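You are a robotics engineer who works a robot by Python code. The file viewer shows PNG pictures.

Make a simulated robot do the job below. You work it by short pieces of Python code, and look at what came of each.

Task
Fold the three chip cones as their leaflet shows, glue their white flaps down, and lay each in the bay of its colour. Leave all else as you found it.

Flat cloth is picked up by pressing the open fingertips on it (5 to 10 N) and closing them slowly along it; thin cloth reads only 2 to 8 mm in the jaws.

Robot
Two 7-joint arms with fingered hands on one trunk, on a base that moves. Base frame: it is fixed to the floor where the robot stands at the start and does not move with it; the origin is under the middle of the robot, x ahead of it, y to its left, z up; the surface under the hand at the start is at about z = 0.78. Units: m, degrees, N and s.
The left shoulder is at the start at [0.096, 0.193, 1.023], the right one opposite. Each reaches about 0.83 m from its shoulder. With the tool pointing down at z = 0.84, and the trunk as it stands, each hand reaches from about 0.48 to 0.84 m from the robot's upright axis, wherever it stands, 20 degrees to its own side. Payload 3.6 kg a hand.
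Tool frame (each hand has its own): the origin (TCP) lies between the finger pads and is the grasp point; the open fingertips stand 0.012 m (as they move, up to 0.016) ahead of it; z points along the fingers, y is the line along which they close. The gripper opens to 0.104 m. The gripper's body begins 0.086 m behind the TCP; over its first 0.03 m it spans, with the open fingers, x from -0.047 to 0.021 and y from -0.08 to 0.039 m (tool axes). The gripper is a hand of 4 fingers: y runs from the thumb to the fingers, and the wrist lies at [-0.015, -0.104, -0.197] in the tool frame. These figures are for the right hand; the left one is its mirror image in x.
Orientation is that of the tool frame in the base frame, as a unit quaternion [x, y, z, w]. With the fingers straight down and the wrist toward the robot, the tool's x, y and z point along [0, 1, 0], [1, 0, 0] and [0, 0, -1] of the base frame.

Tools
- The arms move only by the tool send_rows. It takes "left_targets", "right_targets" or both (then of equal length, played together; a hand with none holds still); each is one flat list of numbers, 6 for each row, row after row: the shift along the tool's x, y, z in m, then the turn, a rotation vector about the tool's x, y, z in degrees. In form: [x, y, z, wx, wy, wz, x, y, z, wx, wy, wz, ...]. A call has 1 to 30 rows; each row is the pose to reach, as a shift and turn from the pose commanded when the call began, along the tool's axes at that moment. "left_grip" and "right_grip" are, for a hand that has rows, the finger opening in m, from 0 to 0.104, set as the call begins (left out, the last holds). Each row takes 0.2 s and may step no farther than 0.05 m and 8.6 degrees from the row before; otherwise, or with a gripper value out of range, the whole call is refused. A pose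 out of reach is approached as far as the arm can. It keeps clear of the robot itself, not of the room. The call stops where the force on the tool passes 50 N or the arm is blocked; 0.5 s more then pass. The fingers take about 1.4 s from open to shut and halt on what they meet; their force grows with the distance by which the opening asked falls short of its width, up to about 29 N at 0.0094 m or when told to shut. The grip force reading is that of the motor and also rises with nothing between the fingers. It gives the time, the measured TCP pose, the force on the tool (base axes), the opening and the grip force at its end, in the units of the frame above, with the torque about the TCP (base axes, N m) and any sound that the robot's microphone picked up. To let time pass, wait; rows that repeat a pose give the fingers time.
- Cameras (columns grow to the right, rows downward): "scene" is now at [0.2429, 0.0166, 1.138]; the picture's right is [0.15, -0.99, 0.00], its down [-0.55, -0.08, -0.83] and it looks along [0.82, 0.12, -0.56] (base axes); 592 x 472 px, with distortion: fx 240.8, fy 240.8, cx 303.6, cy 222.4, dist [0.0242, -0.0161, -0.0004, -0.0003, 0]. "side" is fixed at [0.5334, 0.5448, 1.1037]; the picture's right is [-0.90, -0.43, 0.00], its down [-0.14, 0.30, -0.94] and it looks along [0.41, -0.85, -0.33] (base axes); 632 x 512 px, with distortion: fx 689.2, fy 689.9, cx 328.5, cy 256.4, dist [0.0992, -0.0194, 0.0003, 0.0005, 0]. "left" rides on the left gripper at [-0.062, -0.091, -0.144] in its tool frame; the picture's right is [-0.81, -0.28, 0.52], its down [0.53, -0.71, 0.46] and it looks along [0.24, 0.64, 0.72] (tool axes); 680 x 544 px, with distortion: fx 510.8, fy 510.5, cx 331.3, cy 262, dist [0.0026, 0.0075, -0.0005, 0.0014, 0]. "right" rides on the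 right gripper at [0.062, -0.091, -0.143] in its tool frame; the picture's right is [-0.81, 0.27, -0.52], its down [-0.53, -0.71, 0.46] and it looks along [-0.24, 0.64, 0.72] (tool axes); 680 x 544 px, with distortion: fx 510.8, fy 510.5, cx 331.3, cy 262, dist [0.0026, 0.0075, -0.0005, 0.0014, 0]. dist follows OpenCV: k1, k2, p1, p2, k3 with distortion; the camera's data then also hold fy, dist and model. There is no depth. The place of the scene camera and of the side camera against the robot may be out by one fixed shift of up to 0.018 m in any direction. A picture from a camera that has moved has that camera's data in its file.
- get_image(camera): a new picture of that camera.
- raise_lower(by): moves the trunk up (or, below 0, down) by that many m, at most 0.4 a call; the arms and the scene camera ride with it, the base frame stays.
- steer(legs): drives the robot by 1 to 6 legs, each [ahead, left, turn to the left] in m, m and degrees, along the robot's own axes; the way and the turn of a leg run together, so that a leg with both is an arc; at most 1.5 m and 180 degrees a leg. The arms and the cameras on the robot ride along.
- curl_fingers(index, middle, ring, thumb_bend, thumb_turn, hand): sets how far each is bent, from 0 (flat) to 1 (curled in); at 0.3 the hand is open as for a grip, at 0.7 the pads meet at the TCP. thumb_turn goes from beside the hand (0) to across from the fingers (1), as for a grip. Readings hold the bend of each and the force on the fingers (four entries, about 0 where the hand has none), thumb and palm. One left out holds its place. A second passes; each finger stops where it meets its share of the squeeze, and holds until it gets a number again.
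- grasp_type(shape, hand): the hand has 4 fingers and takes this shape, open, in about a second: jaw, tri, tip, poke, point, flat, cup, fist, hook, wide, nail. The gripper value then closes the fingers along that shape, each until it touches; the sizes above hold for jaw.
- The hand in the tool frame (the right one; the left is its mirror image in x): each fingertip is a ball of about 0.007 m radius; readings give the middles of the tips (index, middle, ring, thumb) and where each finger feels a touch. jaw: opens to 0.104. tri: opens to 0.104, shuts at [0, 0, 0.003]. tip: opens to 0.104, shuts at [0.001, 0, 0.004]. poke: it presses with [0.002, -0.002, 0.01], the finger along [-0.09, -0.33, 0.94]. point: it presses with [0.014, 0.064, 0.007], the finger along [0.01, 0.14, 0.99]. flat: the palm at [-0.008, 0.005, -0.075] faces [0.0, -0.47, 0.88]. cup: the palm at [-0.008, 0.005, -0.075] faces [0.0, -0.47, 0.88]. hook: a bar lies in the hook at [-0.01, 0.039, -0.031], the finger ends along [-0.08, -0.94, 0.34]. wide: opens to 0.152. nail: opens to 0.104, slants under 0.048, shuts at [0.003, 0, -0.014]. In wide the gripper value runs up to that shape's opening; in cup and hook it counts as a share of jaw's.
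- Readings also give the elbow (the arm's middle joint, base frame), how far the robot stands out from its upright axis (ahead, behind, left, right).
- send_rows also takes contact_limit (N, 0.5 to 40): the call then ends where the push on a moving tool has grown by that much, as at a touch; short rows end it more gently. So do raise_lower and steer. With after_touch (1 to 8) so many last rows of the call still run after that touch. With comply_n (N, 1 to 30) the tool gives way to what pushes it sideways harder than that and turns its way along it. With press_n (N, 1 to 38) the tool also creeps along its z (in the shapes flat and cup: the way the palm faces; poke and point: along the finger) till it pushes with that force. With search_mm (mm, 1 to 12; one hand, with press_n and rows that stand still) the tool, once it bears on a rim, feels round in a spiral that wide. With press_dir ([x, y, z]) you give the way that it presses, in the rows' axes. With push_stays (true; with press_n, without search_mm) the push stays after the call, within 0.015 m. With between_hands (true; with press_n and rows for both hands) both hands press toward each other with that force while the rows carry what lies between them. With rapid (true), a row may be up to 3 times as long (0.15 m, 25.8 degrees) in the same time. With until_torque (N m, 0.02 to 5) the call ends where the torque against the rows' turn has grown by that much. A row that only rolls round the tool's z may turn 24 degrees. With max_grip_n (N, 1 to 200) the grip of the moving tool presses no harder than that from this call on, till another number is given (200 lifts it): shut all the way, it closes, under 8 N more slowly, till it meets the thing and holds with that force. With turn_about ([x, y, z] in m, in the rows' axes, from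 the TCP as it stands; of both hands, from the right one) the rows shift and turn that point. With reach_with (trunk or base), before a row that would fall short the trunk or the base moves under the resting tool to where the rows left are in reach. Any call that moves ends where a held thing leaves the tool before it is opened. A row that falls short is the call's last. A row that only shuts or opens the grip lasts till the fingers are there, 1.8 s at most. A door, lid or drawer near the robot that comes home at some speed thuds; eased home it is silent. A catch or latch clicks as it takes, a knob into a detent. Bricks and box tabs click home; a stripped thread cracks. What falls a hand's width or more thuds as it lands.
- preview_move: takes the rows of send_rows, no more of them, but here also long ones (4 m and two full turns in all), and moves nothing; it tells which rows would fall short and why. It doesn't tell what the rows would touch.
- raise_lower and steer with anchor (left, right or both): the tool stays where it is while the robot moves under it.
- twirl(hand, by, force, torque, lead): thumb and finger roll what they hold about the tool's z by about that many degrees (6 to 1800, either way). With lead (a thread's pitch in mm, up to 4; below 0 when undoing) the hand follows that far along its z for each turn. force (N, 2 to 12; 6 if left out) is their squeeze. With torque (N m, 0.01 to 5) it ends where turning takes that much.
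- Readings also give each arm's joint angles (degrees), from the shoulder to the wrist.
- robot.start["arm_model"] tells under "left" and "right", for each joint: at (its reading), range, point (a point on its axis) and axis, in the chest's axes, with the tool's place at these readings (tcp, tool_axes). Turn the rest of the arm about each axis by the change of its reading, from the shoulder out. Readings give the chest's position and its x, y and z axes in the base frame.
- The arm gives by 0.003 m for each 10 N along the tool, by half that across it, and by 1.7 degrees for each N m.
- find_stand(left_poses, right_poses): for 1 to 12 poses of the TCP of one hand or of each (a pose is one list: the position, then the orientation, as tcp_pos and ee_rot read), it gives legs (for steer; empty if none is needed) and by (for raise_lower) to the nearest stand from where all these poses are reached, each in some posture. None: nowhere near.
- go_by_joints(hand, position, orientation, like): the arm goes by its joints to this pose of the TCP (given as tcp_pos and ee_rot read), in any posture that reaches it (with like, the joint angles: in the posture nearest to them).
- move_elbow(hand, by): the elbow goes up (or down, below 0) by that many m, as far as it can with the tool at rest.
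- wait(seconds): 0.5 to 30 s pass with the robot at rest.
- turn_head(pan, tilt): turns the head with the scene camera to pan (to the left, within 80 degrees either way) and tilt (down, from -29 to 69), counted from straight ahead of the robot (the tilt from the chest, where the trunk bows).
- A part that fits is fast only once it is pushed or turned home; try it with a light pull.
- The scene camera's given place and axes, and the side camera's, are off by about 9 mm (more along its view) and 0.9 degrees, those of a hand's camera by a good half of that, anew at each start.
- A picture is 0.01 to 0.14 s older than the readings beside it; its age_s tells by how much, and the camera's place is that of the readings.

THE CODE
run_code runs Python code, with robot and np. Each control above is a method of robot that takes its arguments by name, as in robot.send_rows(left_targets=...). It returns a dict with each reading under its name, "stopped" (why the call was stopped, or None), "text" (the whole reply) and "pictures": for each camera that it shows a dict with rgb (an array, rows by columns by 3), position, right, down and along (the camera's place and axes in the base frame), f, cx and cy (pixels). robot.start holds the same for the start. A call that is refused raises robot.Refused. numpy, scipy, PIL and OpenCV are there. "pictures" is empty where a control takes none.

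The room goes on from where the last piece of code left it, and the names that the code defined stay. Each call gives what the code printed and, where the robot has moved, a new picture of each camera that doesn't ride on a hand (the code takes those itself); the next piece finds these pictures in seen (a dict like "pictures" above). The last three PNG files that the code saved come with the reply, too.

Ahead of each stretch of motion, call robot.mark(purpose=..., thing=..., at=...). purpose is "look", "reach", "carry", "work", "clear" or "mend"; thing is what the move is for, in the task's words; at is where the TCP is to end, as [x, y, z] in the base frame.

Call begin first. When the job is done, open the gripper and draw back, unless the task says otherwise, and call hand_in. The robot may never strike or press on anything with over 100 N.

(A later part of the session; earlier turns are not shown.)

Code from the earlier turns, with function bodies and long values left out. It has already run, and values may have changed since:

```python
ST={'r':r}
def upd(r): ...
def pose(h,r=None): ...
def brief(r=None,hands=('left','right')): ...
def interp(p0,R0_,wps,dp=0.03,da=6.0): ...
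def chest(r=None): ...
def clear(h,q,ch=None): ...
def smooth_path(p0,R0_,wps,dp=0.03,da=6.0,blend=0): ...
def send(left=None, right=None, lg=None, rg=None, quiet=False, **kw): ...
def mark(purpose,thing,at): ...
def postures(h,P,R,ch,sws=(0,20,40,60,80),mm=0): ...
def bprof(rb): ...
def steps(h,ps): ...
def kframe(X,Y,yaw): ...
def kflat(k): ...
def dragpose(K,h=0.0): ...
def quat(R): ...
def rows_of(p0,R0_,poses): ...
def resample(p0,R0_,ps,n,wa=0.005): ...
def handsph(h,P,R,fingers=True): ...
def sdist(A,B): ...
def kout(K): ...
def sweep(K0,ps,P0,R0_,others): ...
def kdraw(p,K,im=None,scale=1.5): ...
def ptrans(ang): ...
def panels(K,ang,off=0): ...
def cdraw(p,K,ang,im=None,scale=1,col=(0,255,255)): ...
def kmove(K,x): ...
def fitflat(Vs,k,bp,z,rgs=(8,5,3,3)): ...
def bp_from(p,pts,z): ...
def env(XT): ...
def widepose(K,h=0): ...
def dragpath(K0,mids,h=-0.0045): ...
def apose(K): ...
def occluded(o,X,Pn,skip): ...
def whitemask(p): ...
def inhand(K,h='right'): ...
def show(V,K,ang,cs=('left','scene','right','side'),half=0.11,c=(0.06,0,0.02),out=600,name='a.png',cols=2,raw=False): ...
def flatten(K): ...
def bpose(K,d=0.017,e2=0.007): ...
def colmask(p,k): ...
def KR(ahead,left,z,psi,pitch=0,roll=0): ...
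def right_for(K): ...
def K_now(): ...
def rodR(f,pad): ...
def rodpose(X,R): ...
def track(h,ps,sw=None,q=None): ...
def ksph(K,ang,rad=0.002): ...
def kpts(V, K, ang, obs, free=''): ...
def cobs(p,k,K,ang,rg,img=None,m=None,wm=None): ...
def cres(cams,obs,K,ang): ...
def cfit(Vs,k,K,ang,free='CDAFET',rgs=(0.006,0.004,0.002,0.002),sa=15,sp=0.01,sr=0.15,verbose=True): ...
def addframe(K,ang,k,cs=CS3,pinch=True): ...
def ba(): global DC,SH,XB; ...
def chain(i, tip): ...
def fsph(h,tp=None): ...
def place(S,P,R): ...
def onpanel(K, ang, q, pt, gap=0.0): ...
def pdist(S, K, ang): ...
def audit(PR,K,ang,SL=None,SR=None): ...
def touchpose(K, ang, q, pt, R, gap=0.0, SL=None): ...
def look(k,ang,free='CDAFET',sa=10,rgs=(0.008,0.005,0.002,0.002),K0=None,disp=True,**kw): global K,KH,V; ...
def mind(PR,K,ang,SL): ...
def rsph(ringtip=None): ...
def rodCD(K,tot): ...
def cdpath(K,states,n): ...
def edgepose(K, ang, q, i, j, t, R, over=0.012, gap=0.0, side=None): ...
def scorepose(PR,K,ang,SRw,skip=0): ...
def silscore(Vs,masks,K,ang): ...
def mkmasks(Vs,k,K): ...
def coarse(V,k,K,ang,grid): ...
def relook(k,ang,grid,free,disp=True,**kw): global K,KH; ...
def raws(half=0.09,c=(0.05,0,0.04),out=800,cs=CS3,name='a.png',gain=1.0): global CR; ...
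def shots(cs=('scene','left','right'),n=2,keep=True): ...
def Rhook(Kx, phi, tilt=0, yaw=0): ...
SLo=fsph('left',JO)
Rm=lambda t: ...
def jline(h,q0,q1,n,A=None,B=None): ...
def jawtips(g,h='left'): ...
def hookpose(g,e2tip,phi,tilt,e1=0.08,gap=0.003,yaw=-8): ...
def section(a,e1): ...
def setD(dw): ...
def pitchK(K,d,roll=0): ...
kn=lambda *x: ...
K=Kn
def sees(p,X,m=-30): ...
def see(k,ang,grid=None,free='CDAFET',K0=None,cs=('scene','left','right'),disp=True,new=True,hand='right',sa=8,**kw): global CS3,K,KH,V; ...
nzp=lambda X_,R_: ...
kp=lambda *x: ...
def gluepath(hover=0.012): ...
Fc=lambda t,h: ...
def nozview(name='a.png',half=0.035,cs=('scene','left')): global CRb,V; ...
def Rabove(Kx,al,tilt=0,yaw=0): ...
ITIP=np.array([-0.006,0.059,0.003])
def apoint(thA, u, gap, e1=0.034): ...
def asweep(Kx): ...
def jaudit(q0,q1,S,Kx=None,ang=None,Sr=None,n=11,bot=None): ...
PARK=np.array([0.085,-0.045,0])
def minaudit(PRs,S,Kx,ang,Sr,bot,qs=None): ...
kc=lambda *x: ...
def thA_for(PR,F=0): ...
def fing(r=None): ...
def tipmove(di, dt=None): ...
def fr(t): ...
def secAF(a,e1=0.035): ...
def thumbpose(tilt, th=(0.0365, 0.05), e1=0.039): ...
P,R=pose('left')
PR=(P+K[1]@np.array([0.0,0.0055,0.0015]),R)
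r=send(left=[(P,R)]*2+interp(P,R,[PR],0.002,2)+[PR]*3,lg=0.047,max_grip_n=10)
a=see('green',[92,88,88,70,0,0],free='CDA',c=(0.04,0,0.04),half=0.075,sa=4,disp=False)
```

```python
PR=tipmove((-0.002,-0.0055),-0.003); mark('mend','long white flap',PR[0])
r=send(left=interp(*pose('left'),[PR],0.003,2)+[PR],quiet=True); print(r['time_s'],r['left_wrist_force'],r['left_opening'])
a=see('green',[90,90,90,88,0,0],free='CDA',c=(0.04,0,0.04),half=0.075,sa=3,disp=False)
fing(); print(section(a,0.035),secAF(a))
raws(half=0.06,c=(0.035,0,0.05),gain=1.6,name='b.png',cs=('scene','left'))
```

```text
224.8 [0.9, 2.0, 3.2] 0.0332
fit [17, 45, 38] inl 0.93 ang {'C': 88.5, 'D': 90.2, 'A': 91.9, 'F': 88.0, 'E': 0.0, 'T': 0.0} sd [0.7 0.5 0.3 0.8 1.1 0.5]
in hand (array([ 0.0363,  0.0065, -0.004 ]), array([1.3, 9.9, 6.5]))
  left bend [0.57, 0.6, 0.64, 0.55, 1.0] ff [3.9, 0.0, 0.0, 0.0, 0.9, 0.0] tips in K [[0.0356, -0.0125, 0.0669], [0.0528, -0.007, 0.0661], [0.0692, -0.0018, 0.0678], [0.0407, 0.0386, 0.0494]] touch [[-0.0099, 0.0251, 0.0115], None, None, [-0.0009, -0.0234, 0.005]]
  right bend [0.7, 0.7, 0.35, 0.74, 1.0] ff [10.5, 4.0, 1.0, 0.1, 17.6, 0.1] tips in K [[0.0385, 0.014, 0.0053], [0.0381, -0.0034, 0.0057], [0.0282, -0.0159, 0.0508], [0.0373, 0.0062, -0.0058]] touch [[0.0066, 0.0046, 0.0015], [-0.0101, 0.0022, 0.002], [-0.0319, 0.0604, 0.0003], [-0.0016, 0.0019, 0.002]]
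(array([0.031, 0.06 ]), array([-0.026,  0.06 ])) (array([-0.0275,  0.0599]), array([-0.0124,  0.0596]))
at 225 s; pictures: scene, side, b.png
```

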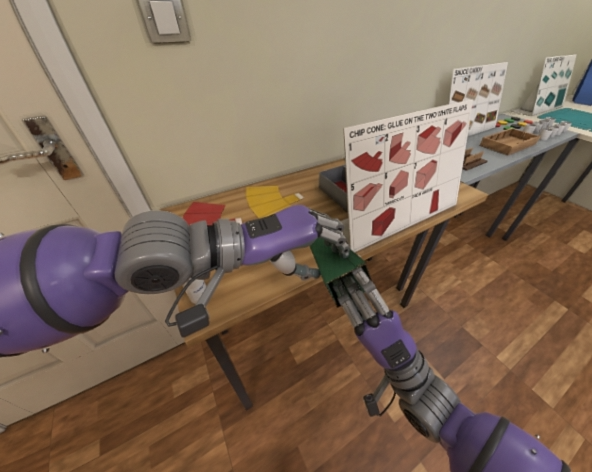

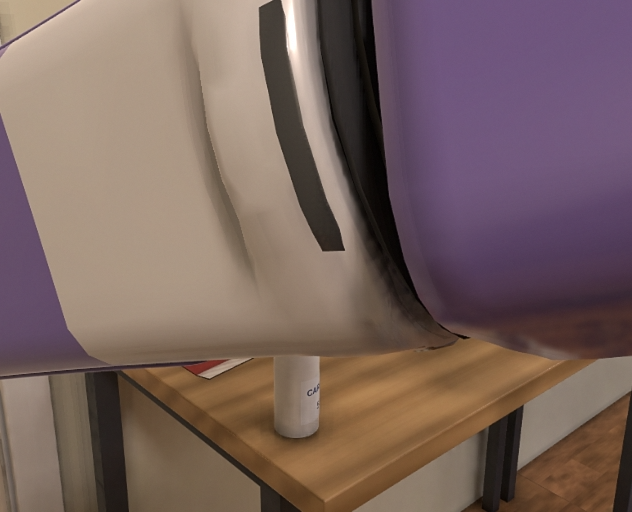

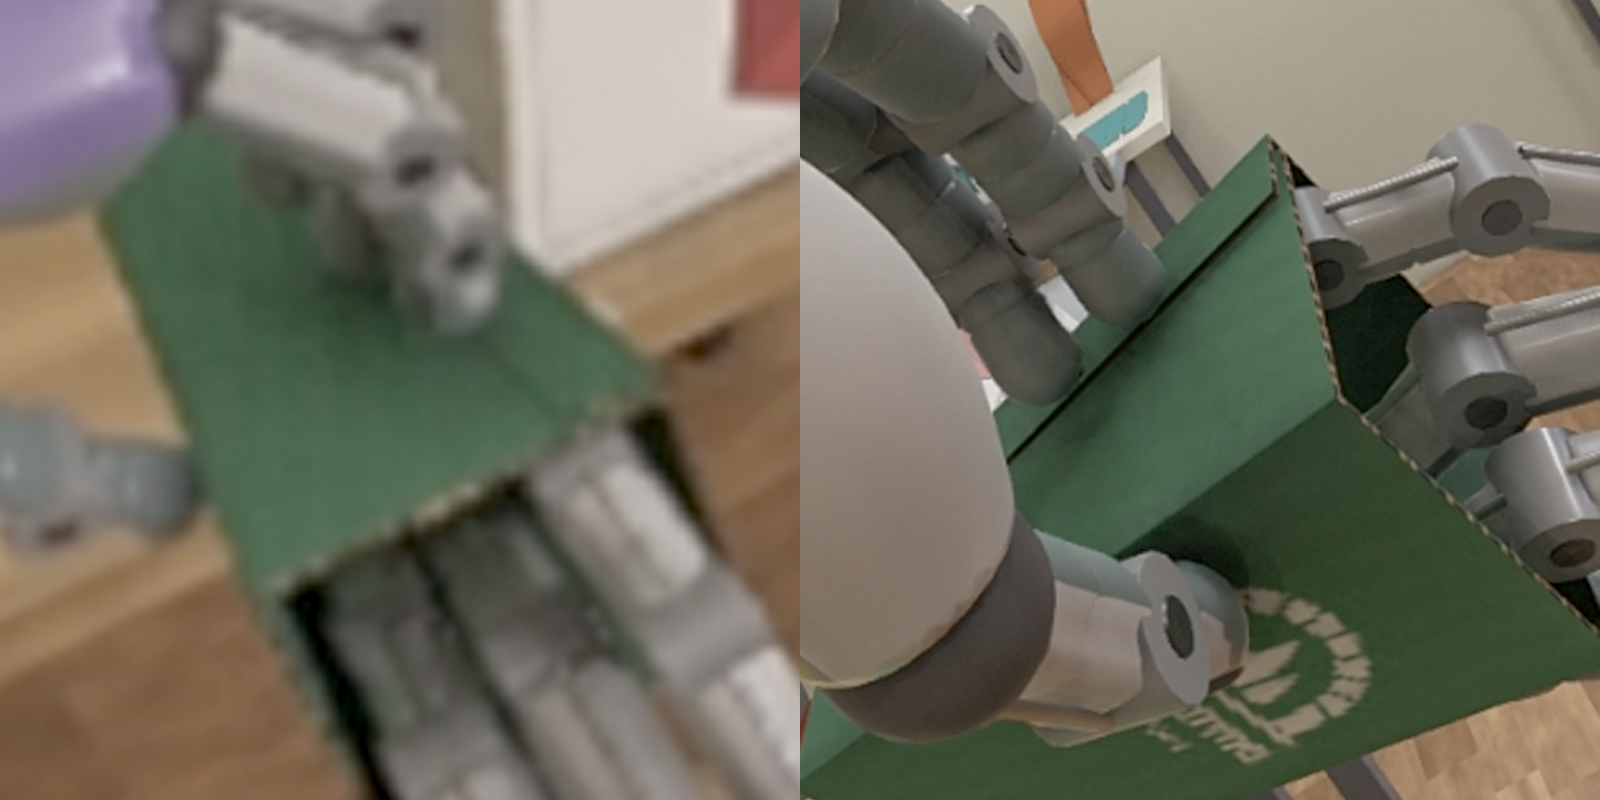

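```python
r=upd(robot.curl_fingers(hand='left',index=0.535,middle=0.35,ring=0.35)); print(r['time_s'],r['left_wrist_force'])
a=see('green',[90,90,90,88,0,0],free='CDA',c=(0.04,0,0.04),half=0.075,sa=3,disp=False)
fing(); print(section(a,0.035),secAF(a))
raws(half=0.06,c=(0.035,0,0.05),gain=1.6,name='b.png',cs=('scene','left'))
```

```text
226.1 [0.7, -0.3, 3.7]
fit [19, 47, 38] inl 0.97 ang {'C': 91.4, 'D': 89.6, 'A': 88.1, 'F': 88.0, 'E': 0.0, 'T': 0.0} sd [0.6 0.4 0.2 0.7 1.1 0.5]
in hand (array([ 0.0363,  0.0059, -0.0034]), array([0.9, 9.9, 6.1]))
  left bend [0.53, 0.46, 0.46, 0.53, 1.0] ff [3.3, 0.0, 0.0, 0.0, 0.1, 0.1] tips in K [[0.0369, -0.0165, 0.068], [0.0544, -0.0259, 0.068], [0.0694, -0.0241, 0.0708], [0.0412, 0.0378, 0.0488]] touch [[-0.0092, 0.0304, 0.0122], None, None, None]
  right bend [0.7, 0.7, 0.33, 0.74, 1.0] ff [10.1, 5.1, 2.3, 0.0, 16.0, 0.1] tips in K [[0.0385, 0.0133, 0.006], [0.0382, -0.004, 0.0063], [0.0263, -0.0151, 0.0544], [0.0374, 0.0056, -0.0052]] touch [[0.007, 0.0048, 0.0012], [-0.01, 0.0038, 0.0031], [-0.0304, 0.0632, 0.0004], [-0.0009, 0.0033, 0.0022]]
(array([0.028, 0.06 ]), array([-0.029,  0.058])) (array([-0.0316,  0.06  ]), array([-0.0165,  0.0607]))
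at 226 s; pictures: scene, side, b.png
```

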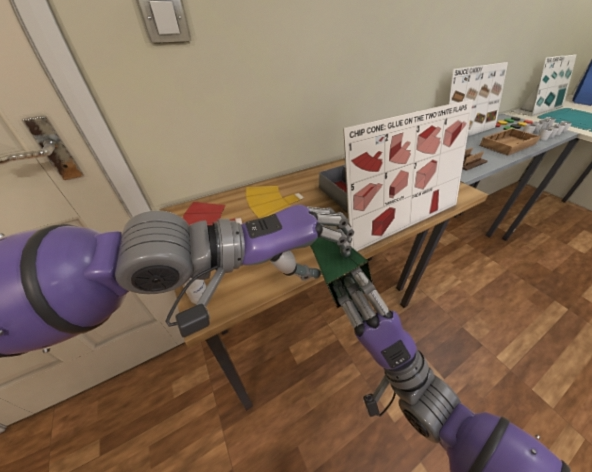

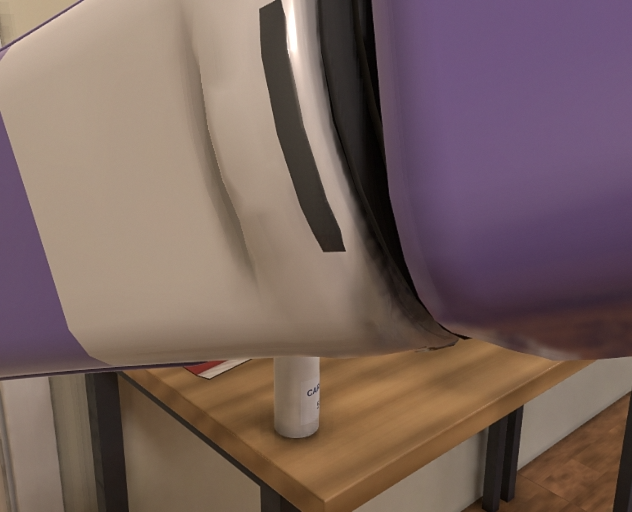

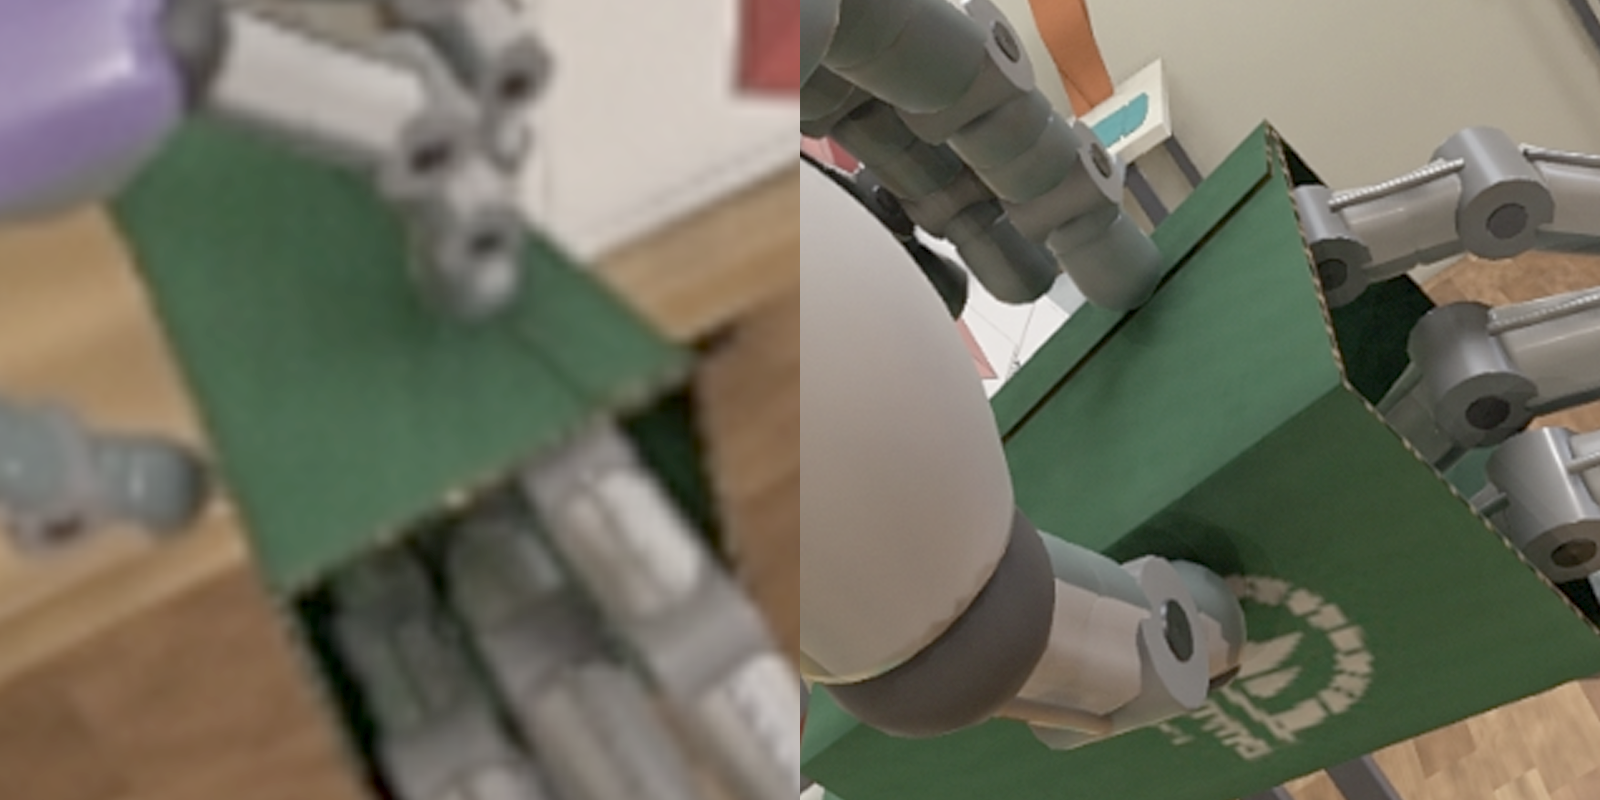

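```python
PR=tipmove((0.0005,-0.002)); mark('work','long white flap',PR[0])
r=send(left=[PR],quiet=True)
r=upd(robot.wait(seconds=3)); fing()
V=shots(('scene','left','right')); raws(half=0.06,c=(0.035,0,0.05),gain=1.6,name='a.png',cs=('scene','left'))
if r['left_finger forces'][0]>2:
    r=upd(robot.wait(seconds=30)); brief(r); fing()
    V=shots(('scene','left','right')); raws(half=0.06,c=(0.035,0,0.05),gain=1.6,name='b.png',cs=('scene','left'))
```

```text
left bend [0.53, 0.35, 0.35, 0.49, 1.0] ff [4.7, 0.1, 0.1, 0.1, 0.0, 0.0] tips in K [[0.0377, -0.0161, 0.0666], [0.0546, -0.0382, 0.0744], [0.0708, -0.0368, 0.0786], [0.0432, 0.0398, 0.0467]] touch [[-0.0094, 0.0309, 0.0119], None, None, None]
  right bend [0.69, 0.7, 0.34, 0.74, 1.0] ff [10.7, 4.0, 2.7, 0.1, 16.8, 0.1] tips in K [[0.0374, 0.0135, 0.0039], [0.0368, -0.0043, 0.0035], [0.0266, -0.0157, 0.0517], [0.0366, 0.0058, -0.0067]] touch [[0.0069, 0.005, 0.0018], [-0.01, 0.0031, 0.0016], [-0.0317, 0.0614, 0.0005], [-0.0006, 0.003, 0.0019]]
t 260.1 stopped: None
  left p [0.54, -0.016, 0.9556] q [0.912, -0.234, -0.093, 0.325] F [1.9, 1.2, 4.7] open 0.0449 gf 2.0 ff [4.5, 0.0, 0.0, 0.0, 0.0, 0.1] J [86.8, 53.8, -67.2, 124.5, 63.8, -20.0, 8.1] elb [0.7803, 0.4151, 1.0221]
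  right p [0.5206, -0.0357, 0.8964] q [0.465, 0.453, 0.255, 0.717] F [-0.8, -1.3, 0.5] open 0.0002 gf 16.8 ff [10.7, 4.1, 2.6, 0.1, 16.7, 0.1] J [39.6, 34.3, -46.0, 95.8, 23.0, 54.5, -23.9] elb [0.0679, 0.0754, 0.866]
  left bend [0.52, 0.35, 0.35, 0.49, 1.0] ff [4.5, 0.0, 0.0, 0.0, 0.0, 0.1] tips in K [[0.0376, -0.0161, 0.0665], [0.0545, -0.0382, 0.0743], [0.0707, -0.0368, 0.0785], [0.0432, 0.0399, 0.0466]] touch [[-0.009, 0.0316, 0.0122], None, None, None]
  right bend [0.69, 0.7, 0.34, 0.74, 1.0] ff [10.7, 4.1, 2.6, 0.1, 16.7, 0.1] tips in K [[0.0375, 0.0134, 0.0038], [0.0368, -0.0044, 0.0035], [0.0267, -0.0157, 0.0517], [0.0367, 0.0057, -0.0067]] touch [[0.0072, 0.0048, 0.001], [-0.009, 0.0032, 0.0027], [-0.0317, 0.0614, 0.0004], [-0.0003, 0.0033, 0.0022]]
at 260 s; pictures: scene, side, a.png, b.png
```

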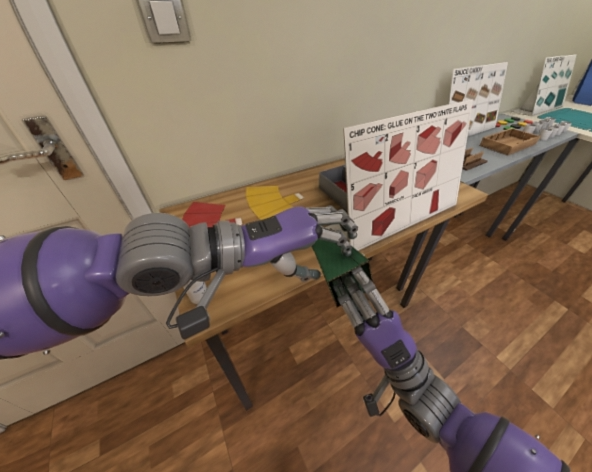

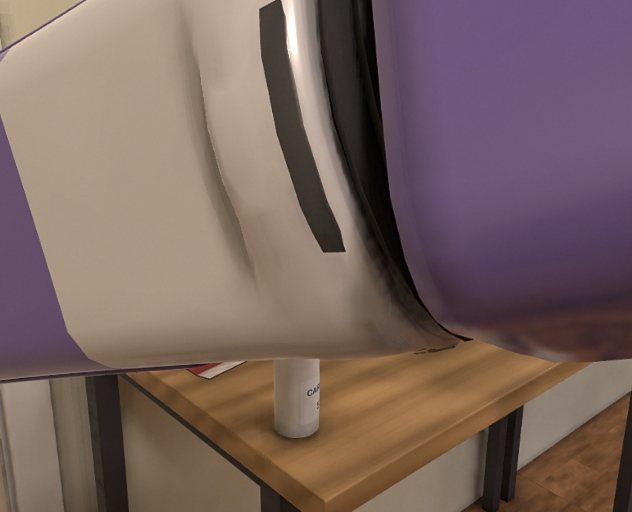

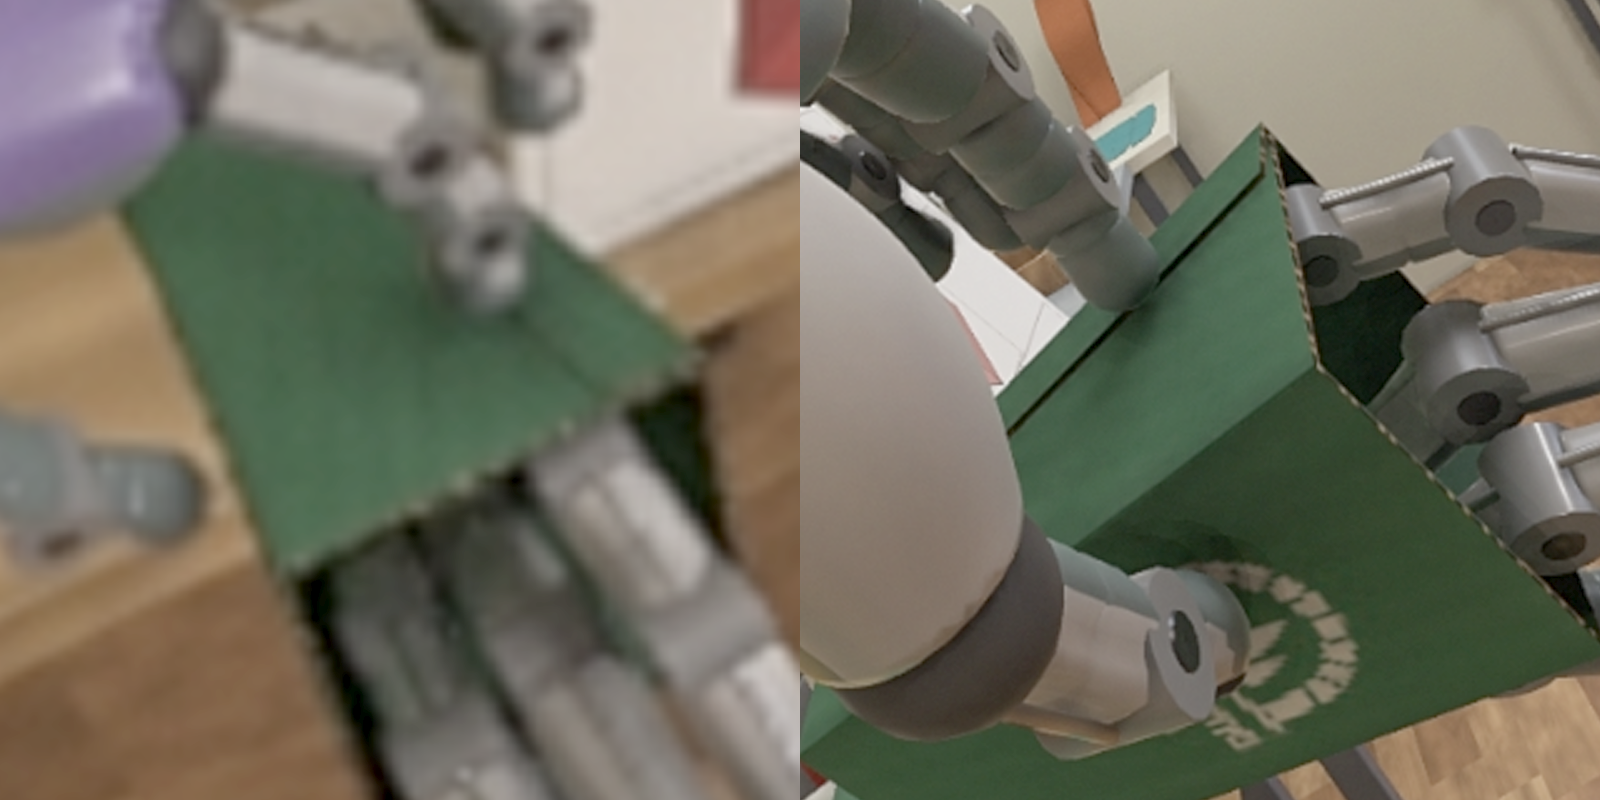

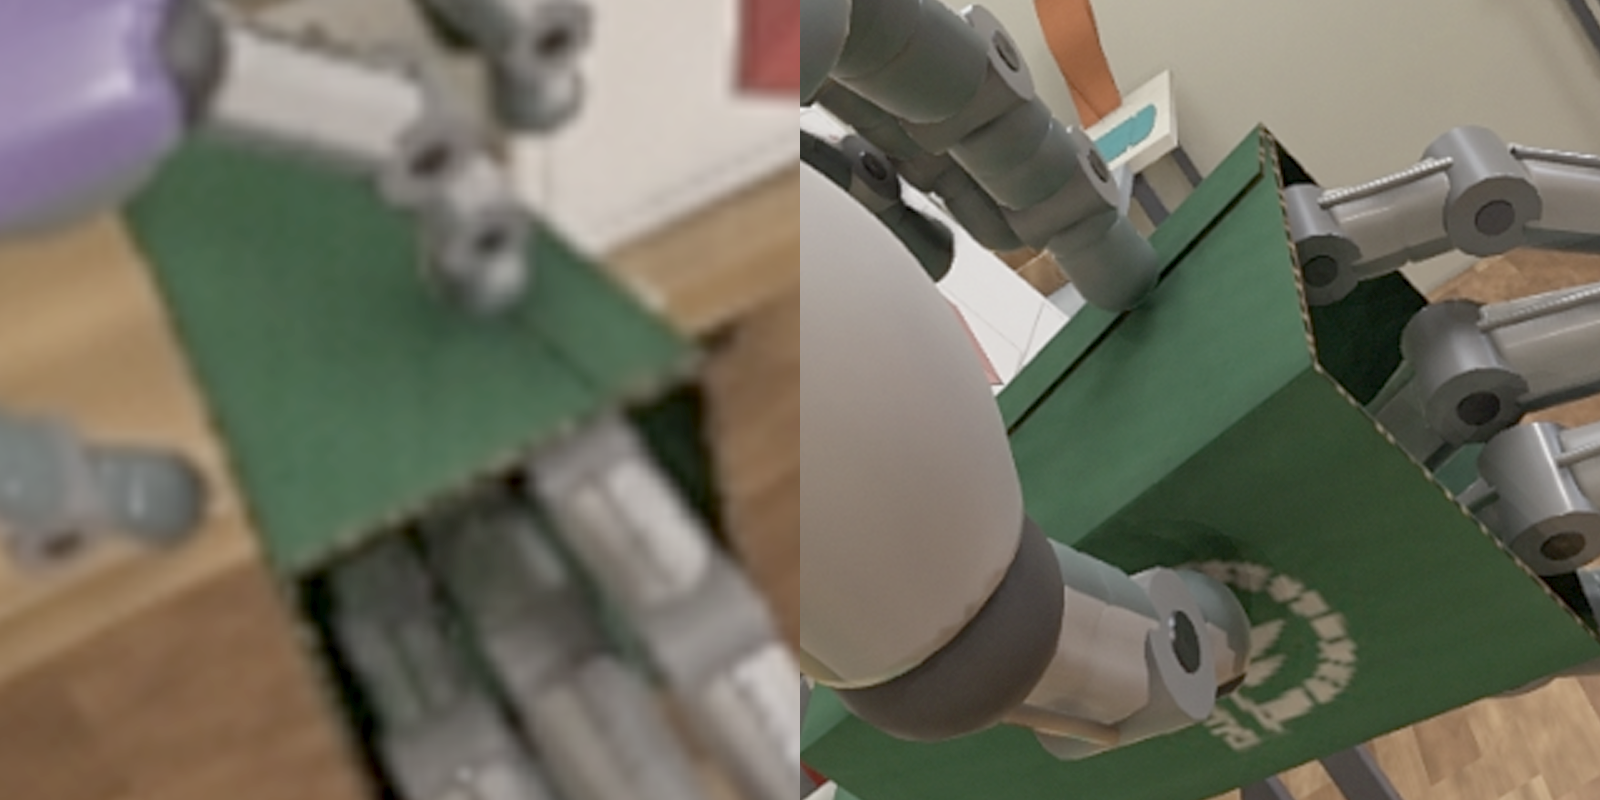

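```python
PR=tipmove((-0.004,0.007)); mark('clear','long white flap',PR[0])
r=send(left=interp(*pose('left'),[PR],0.003,2),quiet=True); print(r['time_s'],r['left_wrist_force'])
a=see('green',[90,90,90,88,0,0],free='CDA',c=(0.04,0,0.04),half=0.075,sa=4,disp=False)
fing(); print(section(a,0.035),secAF(a))
raws(half=0.06,c=(0.035,0,0.05),gain=1.6,name='b.png',cs=('scene','left'))
```

```text
261.1 [0.4, 0.1, 0.3]
fit [22, 48, 37] inl 0.91 ang {'C': 93.9, 'D': 84.2, 'A': 87.1, 'F': 88.0, 'E': 0.0, 'T': 0.0} sd [0.7 0.5 0.3 0.8 0.8 0.6]
in hand (array([ 0.0384,  0.0064, -0.0044]), array([ 1.1, 10.9,  4.2]))
  left bend [0.53, 0.35, 0.35, 0.49, 1.0] ff [0.0, 0.0, 0.0, 0.1, 0.3, 0.0] tips in K [[0.0382, -0.0219, 0.0688], [0.0546, -0.0449, 0.0758], [0.0707, -0.0437, 0.0803], [0.0437, 0.0344, 0.0517]] touch None
  right bend [0.7, 0.7, 0.33, 0.74, 1.0] ff [9.7, 5.3, 0.1, 0.0, 14.8, 0.1] tips in K [[0.0396, 0.0134, 0.0049], [0.0404, -0.0039, 0.0047], [0.0275, -0.0172, 0.0522], [0.0399, 0.0057, -0.0062]] touch [[0.006, 0.0052, 0.0015], [-0.011, 0.0039, 0.0032], None, [-0.0012, 0.003, 0.0022]]
(array([0.025, 0.06 ]), array([-0.032,  0.06 ])) (array([-0.0326,  0.06  ]), array([-0.0176,  0.061 ]))
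at 261 s; pictures: scene, side, b.png
```

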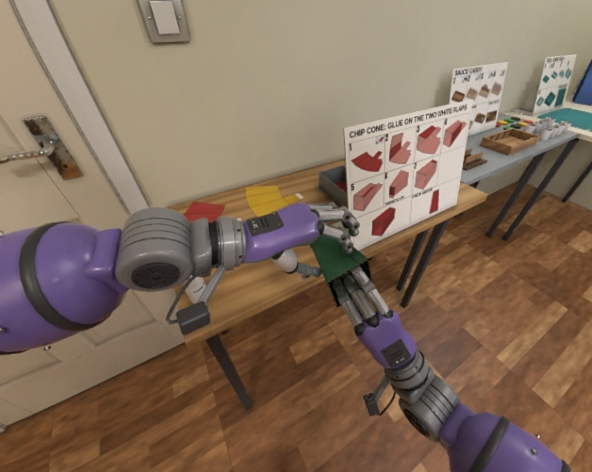

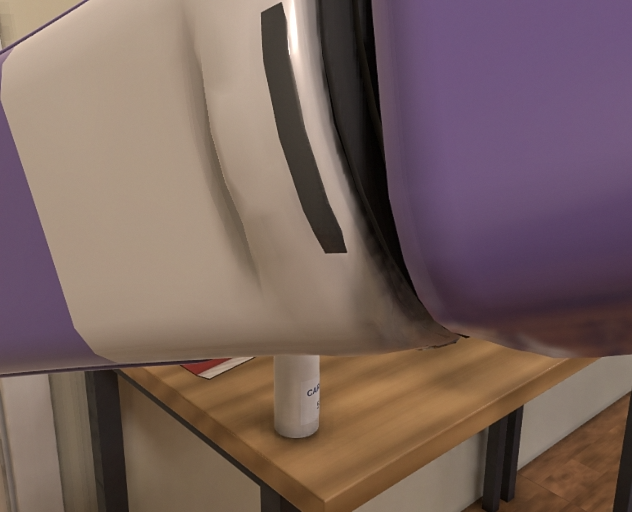

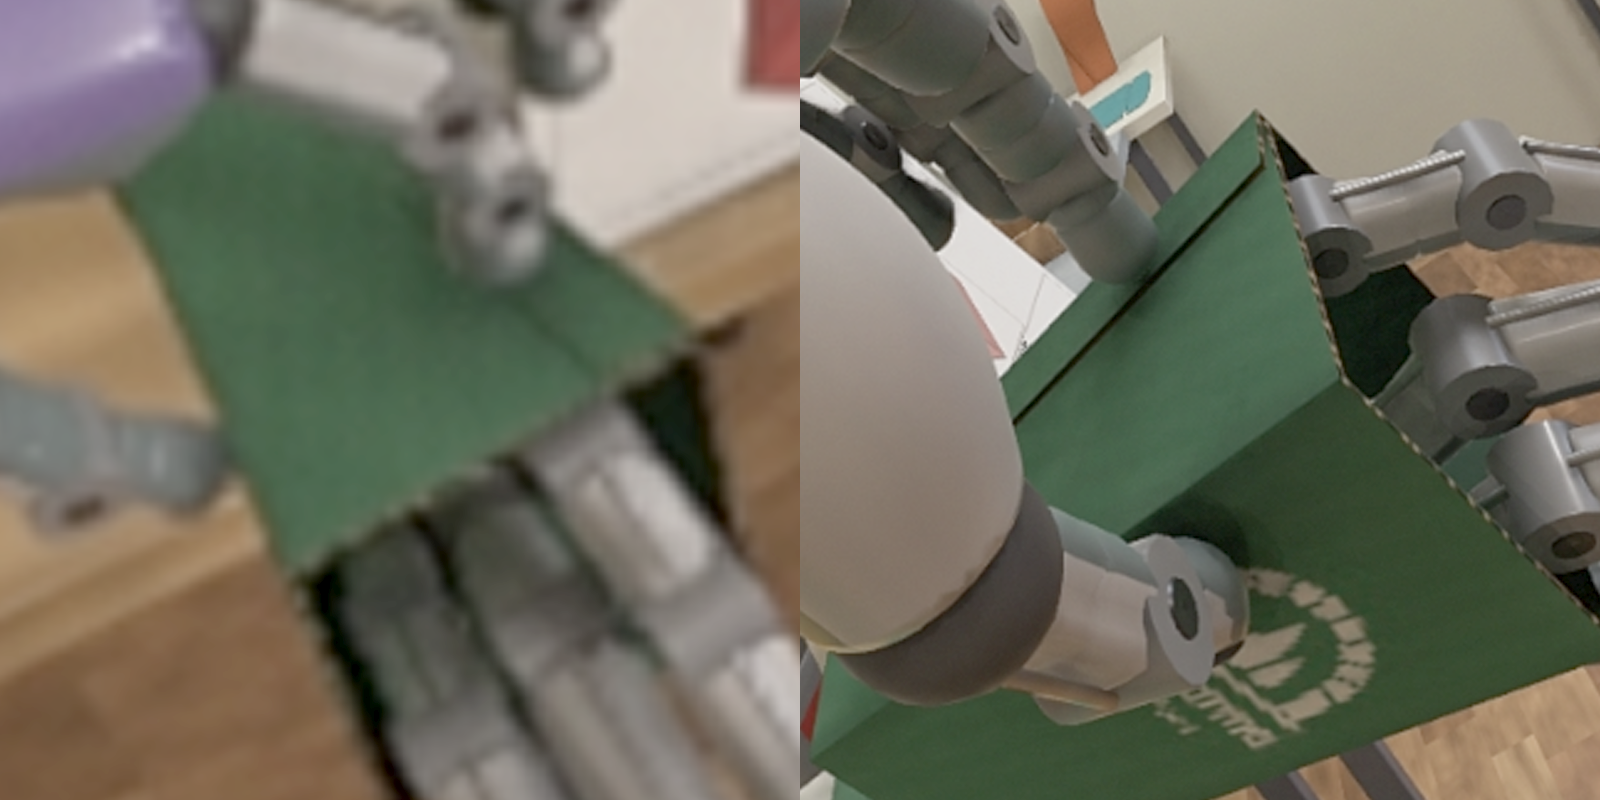

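```python
KC=K; kc=lambda *x:KC[0]+KC[1]@np.array(x); SLc=fsph('left'); IT=np.array(ST['r']['left_fingertips'][0]); aT=[92,88,88,90,0,0]
def ipose(pt,phi,tilt=0,yaw=0,IT_=None):
    R_=Rhook(KC,phi,tilt,yaw); return kc(*pt)-R_@(IT if IT_ is None else IT_),R_
P,R=pose('left'); w=[(P+KC[1]@np.array([0.004,0.018,0.014]),R),ipose((0.10,0.035,0.085),222,5),ipose((0.160,0.055,0.03),197,8)]
ps=smooth_path(P,R,w,0.025,8,1); tr=track('left',ps); SrC=place(fsph('right')[0],*pose('right'))
for PR,(q,e) in zip(ps,tr): print(q.round(),round(e,4),minaudit([PR],SLc[0],KC,aT,SrC,PARK,[q]))
for pt,phi in (((0.168,0.002,-0.014),190),((0.15,0,0.04),190),((0.111,0,0.056),190)):
    PR=ipose(pt,phi,10,0,np.array([-0.006,0.0465,0.006])); q=track('left',[PR],q=tr[-1][0])[0]; print(q[0].round(),round(q[1],4),minaudit([PR],SLo[0],None,aT,SrC,PARK,[q[0]]))
```

```text
[ 89.  58. -69. 125.  71. -16.   2.] 0.0 {'table': 0.176, 'wall': 0.446, 'leaf': 0.178, 'tray': 0.348, 'bottle': 0.136, 'cone': 0.013, 'right': 0.02}
[ 85.  61. -69. 123. 105.  -8. -33.] 0.0001 {'table': 0.166, 'wall': 0.443, 'leaf': 0.177, 'tray': 0.348, 'bottle': 0.11, 'cone': 0.02, 'right': 0.034}
[ 60.  53. -42. 118. 125. -18. -61.] 0.0002 {'table': 0.152, 'wall': 0.433, 'leaf': 0.174, 'tray': 0.344, 'bottle': 0.076, 'cone': 0.023, 'right': 0.049}
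[ 49.  44. -28. 111. 134. -28. -76.] 0.0 {'table': 0.118, 'wall': 0.417, 'leaf': 0.174, 'tray': 0.341, 'bottle': 0.046, 'cone': 0.026, 'right': 0.065}
[ 44.  36. -21. 104. 140. -37. -86.] 0.0 {'table': 0.081, 'wall': 0.403, 'leaf': 0.173, 'tray': 0.336, 'bottle': 0.021, 'cone': 0.028, 'right': 0.078}
[ 43.  28. -17.  95. 144. -46. -93.] 0.0001 {'table': 0.043, 'wall': 0.392, 'leaf': 0.169, 'tray': 0.326, 'bottle': -0.002, 'cone': 0.026, 'right': 0.085}
[  44.   22.  -14.   85.  147.  -54. -100.] 0.0001 {'table': 0.004, 'wall': 0.383, 'leaf': 0.164, 'tray': 0.314, 'bottle': -0.021, 'cone': 0.024, 'right': 0.094}
[  47.   16.  -12.   74.  151.  -63. -106.] 0.0001 {'table': -0.035, 'wall': 0.374, 'leaf': 0.162, 'tray': 0.303, 'bottle': -0.036, 'cone': 0.032, 'right': 0.104}
[  51.   12.  -11.   59.  154.  -73. -111.] 0.0002 {'table': -0.068, 'wall': 0.366, 'leaf': 0.16, 'tray': 0.293, 'bottle': -0.048, 'cone': 0.038, 'right': 0.116}
[  75.   -2.  -11.    4.  155.  -99. -128.] 0.016 {'table': -0.05, 'wall': 0.381, 'leaf': 0.084, 'tray': 0.228, 'bottle': 0.016, 'right': 0.115}
[  55.    3.  -11.   51.  155.  -76. -116.] 0.0 {'table': -0.057, 'wall': 0.395, 'leaf': 0.109, 'tray': 0.261, 'bottle': 0.01, 'right': 0.099}
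[  46.    3.  -12.   69.  154.  -68. -114.] 0.0 {'table': -0.048, 'wall': 0.432, 'leaf': 0.137, 'tray': 0.294, 'bottle': 0.032, 'right': 0.058}
at 261 s; pictures: none, as the robot has not moved
```

```python
ITs=np.array([-0.006,0.0465,0.006]); SLe=fsph('left',[[-0.006,0.0465,0.006],[0.011,0.075,-0.002],[0.029,0.075,-0.006],[0,-0.05,0.003]])
def ipose(Kx,pt,phi,tilt=0,yaw=0,IT_=ITs):
    R_=Rhook(Kx,phi,tilt,yaw); return Kx[0]+Kx[1]@np.array(pt)-R_@IT_,R_
for psi,ah,lf,z,pitch,roll in ((55,0.42,-0.06,0.95,0,10),(55,0.42,-0.08,0.95,0,20),(45,0.42,-0.08,0.96,0,15),(65,0.42,-0.09,0.95,0,15),(45,0.40,-0.08,0.95,0,10),(45,0.42,-0.08,0.94,-10,15)):
    Kc=KR(ah,lf,z,psi,pitch,roll); qr=track('right',interp(*pose('right'),[right_for(Kc)],0.02,5))[-1]; print(psi,ah,lf,z,pitch,roll,'R',qr[0].round(),round(qr[1],4))
    for pt in ((0.168,0.002,-0.014),(0.111,0,0.056)):
        PR=ipose(Kc,pt,192,10); ps_=[p_ for p_ in postures('left',*PR,chest(),sws=(20,45,70),mm=5) if p_[1][4]>0]
        print('    ',ps_,minaudit([PR],SLe[0],None,aT,None,PARK,[np.array(ps_[0][1])]) if ps_ else '')
```

```text
55 0.42 -0.06 0.95 0 10 R [ 42.  39. -53. 105.  35.  57.   5.] 0.0001
     [(20, [17, 15, -4, 120, 108, -19, -78], 24), (45, [22, 35, -20, 120, 36, 9, 3], 24), (70, [37, 53, -44, 120, 82, 29, -33], 24)] {'table': 0.068, 'wall': 0.445, 'leaf': 0.213, 'tray': 0.359, 'bottle': 0.088}
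     [(20, [21, 19, -16, 134, 30, -14, -2], 10), (45, [31, 39, -32, 134, 130, 19, -91], 10), (70, [55, 55, -62, 134, 115, 40, -65], 10)] {'table': 0.152, 'wall': 0.494, 'leaf': 0.209, 'tray': 0.382, 'bottle': 0.158}
55 0.42 -0.08 0.95 0 20 R [ 38.  40. -50. 109.  42.  55.   7.] 0.0001
     [(20, [18, 16, -6, 129, 56, -23, -27], 15), (70, [41, 56, -46, 129, 121, 26, -69], 15)] {'table': 0.085, 'wall': 0.456, 'leaf': 0.199, 'tray': 0.351, 'bottle': 0.111}
     [(20, [28, 19, -21, 139, 12, -33, 17], 5), (70, [66, 53, -67, 139, 143, 46, -86], 5)] {'table': 0.164, 'wall': 0.5, 'leaf': 0.188, 'tray': 0.366, 'bottle': 0.181}
45 0.42 -0.08 0.96 0 15 R [ 34.  37. -46. 111.  41.  53.  -5.] 0.0002
     [(20, [28, 16, -5, 117, 88, -29, -54], 27), (45, [33, 36, -22, 117, 112, -8, -66], 27), (70, [50, 53, -48, 117, 83, 16, -26], 27)] {'table': 0.08, 'wall': 0.446, 'leaf': 0.168, 'tray': 0.324, 'bottle': 0.075}
     [(20, [32, 17, -15, 131, 48, -28, -13], 13), (45, [42, 38, -32, 131, 2, -16, 46], 13), (70, [64, 53, -61, 131, 133, 27, -73], 13)] {'table': 0.149, 'wall': 0.498, 'leaf': 0.173, 'tray': 0.357, 'bottle': 0.145}
65 0.42 -0.09 0.95 0 15 R [ 45.  45. -55. 104.  36.  61.  19.] 0.0002
     [(45, [21, 40, -32, 132, 112, 27, -80], 12), (70, [45, 55, -62, 132, 109, 49, -66], 12)] {'table': 0.095, 'wall': 0.478, 'leaf': 0.226, 'tray': 0.376, 'bottle': 0.134}
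     [] 
45 0.4 -0.08 0.95 0 10 R [ 33.  39. -47. 110.  37.  57.  -6.] 0.0002
     [(20, [23, 15, -6, 115, 108, -27, -76], 29), (70, [46, 51, -50, 115, 66, 24, -13], 29)] {'table': 0.061, 'wall': 0.462, 'leaf': 0.185, 'tray': 0.337, 'bottle': 0.083}
     [(20, [25, 18, -16, 130, 63, -19, -30], 14), (45, [35, 38, -33, 130, 144, 9, -100], 14), (70, [58, 53, -62, 130, 111, 29, -57], 14)] {'table': 0.144, 'wall': 0.516, 'leaf': 0.196, 'tray': 0.374, 'bottle': 0.153}
45 0.42 -0.08 0.94 -10 15 R [ 38.  31. -49.  99.  36.  68.   1.] 0.0
     [(20, [29, 16, -4, 117, 89, -32, -63], 27), (45, [34, 36, -21, 117, 111, -10, -73], 27), (70, [50, 53, -47, 117, 77, 14, -29], 27)] {'table': 0.085, 'wall': 0.451, 'leaf': 0.17, 'tray': 0.331, 'bottle': 0.072}
     [(20, [32, 18, -16, 131, 51, -27, -25], 13), (45, [42, 38, -33, 131, 4, -15, 34], 13), (70, [64, 53, -61, 131, 131, 26, -81], 13)] {'table': 0.149, 'wall': 0.514, 'leaf': 0.181, 'tray': 0.366, 'bottle': 0.147}
at 261 s; pictures: none, as the robot has not moved
```

```python
import inspect
print(ST['r']['text'])
a=see('green',[92,86,87,90,0,0],cs=('scene','left','right','side'),half=0.13)
print(a); fing()
raws(0.13,(0.07,0,0.03),700,cs=('scene','left','right','side'),name='b.png',gain=1.2)
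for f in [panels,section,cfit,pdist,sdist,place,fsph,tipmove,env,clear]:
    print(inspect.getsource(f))
print(ITs, ITIP)
```

```text
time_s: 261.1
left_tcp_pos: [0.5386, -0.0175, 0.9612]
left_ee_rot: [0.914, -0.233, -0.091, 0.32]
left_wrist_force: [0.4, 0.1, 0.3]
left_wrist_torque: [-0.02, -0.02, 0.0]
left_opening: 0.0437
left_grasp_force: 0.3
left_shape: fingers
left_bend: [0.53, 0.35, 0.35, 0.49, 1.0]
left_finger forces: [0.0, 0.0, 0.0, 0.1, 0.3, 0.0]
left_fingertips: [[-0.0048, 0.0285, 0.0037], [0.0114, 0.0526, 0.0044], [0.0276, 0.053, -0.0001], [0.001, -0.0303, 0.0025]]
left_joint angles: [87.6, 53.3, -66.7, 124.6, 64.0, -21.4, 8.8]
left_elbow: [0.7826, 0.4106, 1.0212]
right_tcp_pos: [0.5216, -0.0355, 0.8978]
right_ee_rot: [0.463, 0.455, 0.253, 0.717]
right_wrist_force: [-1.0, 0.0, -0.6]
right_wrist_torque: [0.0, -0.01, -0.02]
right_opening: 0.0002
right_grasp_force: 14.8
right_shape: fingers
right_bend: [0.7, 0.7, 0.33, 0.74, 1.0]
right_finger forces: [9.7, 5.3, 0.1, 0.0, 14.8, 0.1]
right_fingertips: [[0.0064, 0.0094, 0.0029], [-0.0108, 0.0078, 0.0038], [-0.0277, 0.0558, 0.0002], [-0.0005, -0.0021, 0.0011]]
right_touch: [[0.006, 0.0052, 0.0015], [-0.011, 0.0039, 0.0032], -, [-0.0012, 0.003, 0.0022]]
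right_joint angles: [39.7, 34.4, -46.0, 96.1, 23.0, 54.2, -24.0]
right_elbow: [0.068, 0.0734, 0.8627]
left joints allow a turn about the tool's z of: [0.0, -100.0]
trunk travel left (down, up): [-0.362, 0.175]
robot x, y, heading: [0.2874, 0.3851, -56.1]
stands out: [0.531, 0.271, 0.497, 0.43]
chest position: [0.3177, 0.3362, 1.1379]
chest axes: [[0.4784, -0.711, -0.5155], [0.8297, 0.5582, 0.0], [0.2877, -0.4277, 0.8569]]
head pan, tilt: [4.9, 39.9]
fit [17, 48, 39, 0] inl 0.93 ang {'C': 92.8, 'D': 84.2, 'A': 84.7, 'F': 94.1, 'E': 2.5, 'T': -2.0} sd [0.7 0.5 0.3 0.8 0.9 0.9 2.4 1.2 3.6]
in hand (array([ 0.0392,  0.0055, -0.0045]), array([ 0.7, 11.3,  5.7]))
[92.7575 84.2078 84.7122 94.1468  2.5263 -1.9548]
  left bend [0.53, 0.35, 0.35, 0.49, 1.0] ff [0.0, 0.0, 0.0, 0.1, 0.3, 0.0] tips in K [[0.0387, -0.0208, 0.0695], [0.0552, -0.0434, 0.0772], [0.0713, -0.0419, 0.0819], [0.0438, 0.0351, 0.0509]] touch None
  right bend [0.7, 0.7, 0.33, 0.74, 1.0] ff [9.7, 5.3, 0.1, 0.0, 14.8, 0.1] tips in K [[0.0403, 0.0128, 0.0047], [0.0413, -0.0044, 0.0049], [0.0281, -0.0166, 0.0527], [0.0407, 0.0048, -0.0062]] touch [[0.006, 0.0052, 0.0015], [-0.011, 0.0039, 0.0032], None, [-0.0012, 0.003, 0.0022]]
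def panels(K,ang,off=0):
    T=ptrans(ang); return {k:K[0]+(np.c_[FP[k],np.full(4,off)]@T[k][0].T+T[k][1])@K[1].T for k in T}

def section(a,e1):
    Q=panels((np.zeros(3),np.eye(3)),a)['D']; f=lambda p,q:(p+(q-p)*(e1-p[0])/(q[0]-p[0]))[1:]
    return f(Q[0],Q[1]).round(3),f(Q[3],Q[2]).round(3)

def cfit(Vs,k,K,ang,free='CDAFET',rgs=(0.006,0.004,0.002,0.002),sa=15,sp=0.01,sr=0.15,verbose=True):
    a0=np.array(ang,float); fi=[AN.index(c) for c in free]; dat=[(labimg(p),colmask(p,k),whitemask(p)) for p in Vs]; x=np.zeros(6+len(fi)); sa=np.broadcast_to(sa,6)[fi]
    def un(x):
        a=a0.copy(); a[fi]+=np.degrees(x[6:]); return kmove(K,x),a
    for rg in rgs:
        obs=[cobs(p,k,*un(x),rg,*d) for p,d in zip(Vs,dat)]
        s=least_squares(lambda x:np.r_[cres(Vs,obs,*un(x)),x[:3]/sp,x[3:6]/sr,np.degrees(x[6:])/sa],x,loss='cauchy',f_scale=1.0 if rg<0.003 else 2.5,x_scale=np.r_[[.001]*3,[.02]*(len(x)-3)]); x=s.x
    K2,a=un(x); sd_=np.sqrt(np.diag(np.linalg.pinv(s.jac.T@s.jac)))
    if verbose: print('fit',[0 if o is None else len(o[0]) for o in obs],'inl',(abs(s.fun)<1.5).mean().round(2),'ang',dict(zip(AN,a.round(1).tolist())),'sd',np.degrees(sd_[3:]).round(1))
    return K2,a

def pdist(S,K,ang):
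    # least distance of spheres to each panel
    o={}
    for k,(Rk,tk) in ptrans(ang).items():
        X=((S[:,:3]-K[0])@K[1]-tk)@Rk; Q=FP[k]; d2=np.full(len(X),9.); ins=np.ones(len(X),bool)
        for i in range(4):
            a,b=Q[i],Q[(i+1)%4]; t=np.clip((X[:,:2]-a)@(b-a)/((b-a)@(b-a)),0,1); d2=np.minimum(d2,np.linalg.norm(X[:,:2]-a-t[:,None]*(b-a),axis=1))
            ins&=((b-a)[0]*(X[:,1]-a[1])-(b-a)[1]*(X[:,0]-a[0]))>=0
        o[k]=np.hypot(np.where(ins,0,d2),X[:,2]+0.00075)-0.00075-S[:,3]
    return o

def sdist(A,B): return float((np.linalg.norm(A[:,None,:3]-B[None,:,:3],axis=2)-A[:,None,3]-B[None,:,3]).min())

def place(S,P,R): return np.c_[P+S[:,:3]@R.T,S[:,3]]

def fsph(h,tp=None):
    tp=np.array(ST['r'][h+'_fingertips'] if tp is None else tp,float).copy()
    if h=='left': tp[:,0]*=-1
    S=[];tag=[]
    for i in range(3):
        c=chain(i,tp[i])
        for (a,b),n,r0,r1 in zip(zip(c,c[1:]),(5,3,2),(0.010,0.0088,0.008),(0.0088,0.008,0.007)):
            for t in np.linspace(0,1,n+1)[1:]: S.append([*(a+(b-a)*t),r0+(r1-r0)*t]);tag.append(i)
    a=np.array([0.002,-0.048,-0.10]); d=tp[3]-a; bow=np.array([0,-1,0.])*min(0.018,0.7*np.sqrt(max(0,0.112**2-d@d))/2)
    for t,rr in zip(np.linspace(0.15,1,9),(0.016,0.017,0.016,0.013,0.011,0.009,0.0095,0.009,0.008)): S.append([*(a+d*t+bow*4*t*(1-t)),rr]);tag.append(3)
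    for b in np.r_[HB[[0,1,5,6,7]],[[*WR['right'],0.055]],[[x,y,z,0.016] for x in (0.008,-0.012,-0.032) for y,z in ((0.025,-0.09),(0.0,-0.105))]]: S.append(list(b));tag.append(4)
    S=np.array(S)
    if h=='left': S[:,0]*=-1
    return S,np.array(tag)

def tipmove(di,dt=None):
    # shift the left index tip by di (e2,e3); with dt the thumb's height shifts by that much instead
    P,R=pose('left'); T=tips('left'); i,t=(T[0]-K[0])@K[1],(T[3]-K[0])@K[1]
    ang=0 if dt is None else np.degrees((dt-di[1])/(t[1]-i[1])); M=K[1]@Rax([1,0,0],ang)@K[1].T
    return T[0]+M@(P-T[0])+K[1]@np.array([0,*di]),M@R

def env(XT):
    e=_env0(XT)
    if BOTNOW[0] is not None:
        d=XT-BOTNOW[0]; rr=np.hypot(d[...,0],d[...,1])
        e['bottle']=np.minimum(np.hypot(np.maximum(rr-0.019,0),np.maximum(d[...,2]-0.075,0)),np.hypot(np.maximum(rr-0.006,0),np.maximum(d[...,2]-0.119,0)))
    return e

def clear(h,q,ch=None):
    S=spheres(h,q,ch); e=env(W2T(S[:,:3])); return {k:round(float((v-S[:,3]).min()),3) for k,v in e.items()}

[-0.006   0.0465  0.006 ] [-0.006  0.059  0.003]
at 261 s; pictures: a.png, b.png
```

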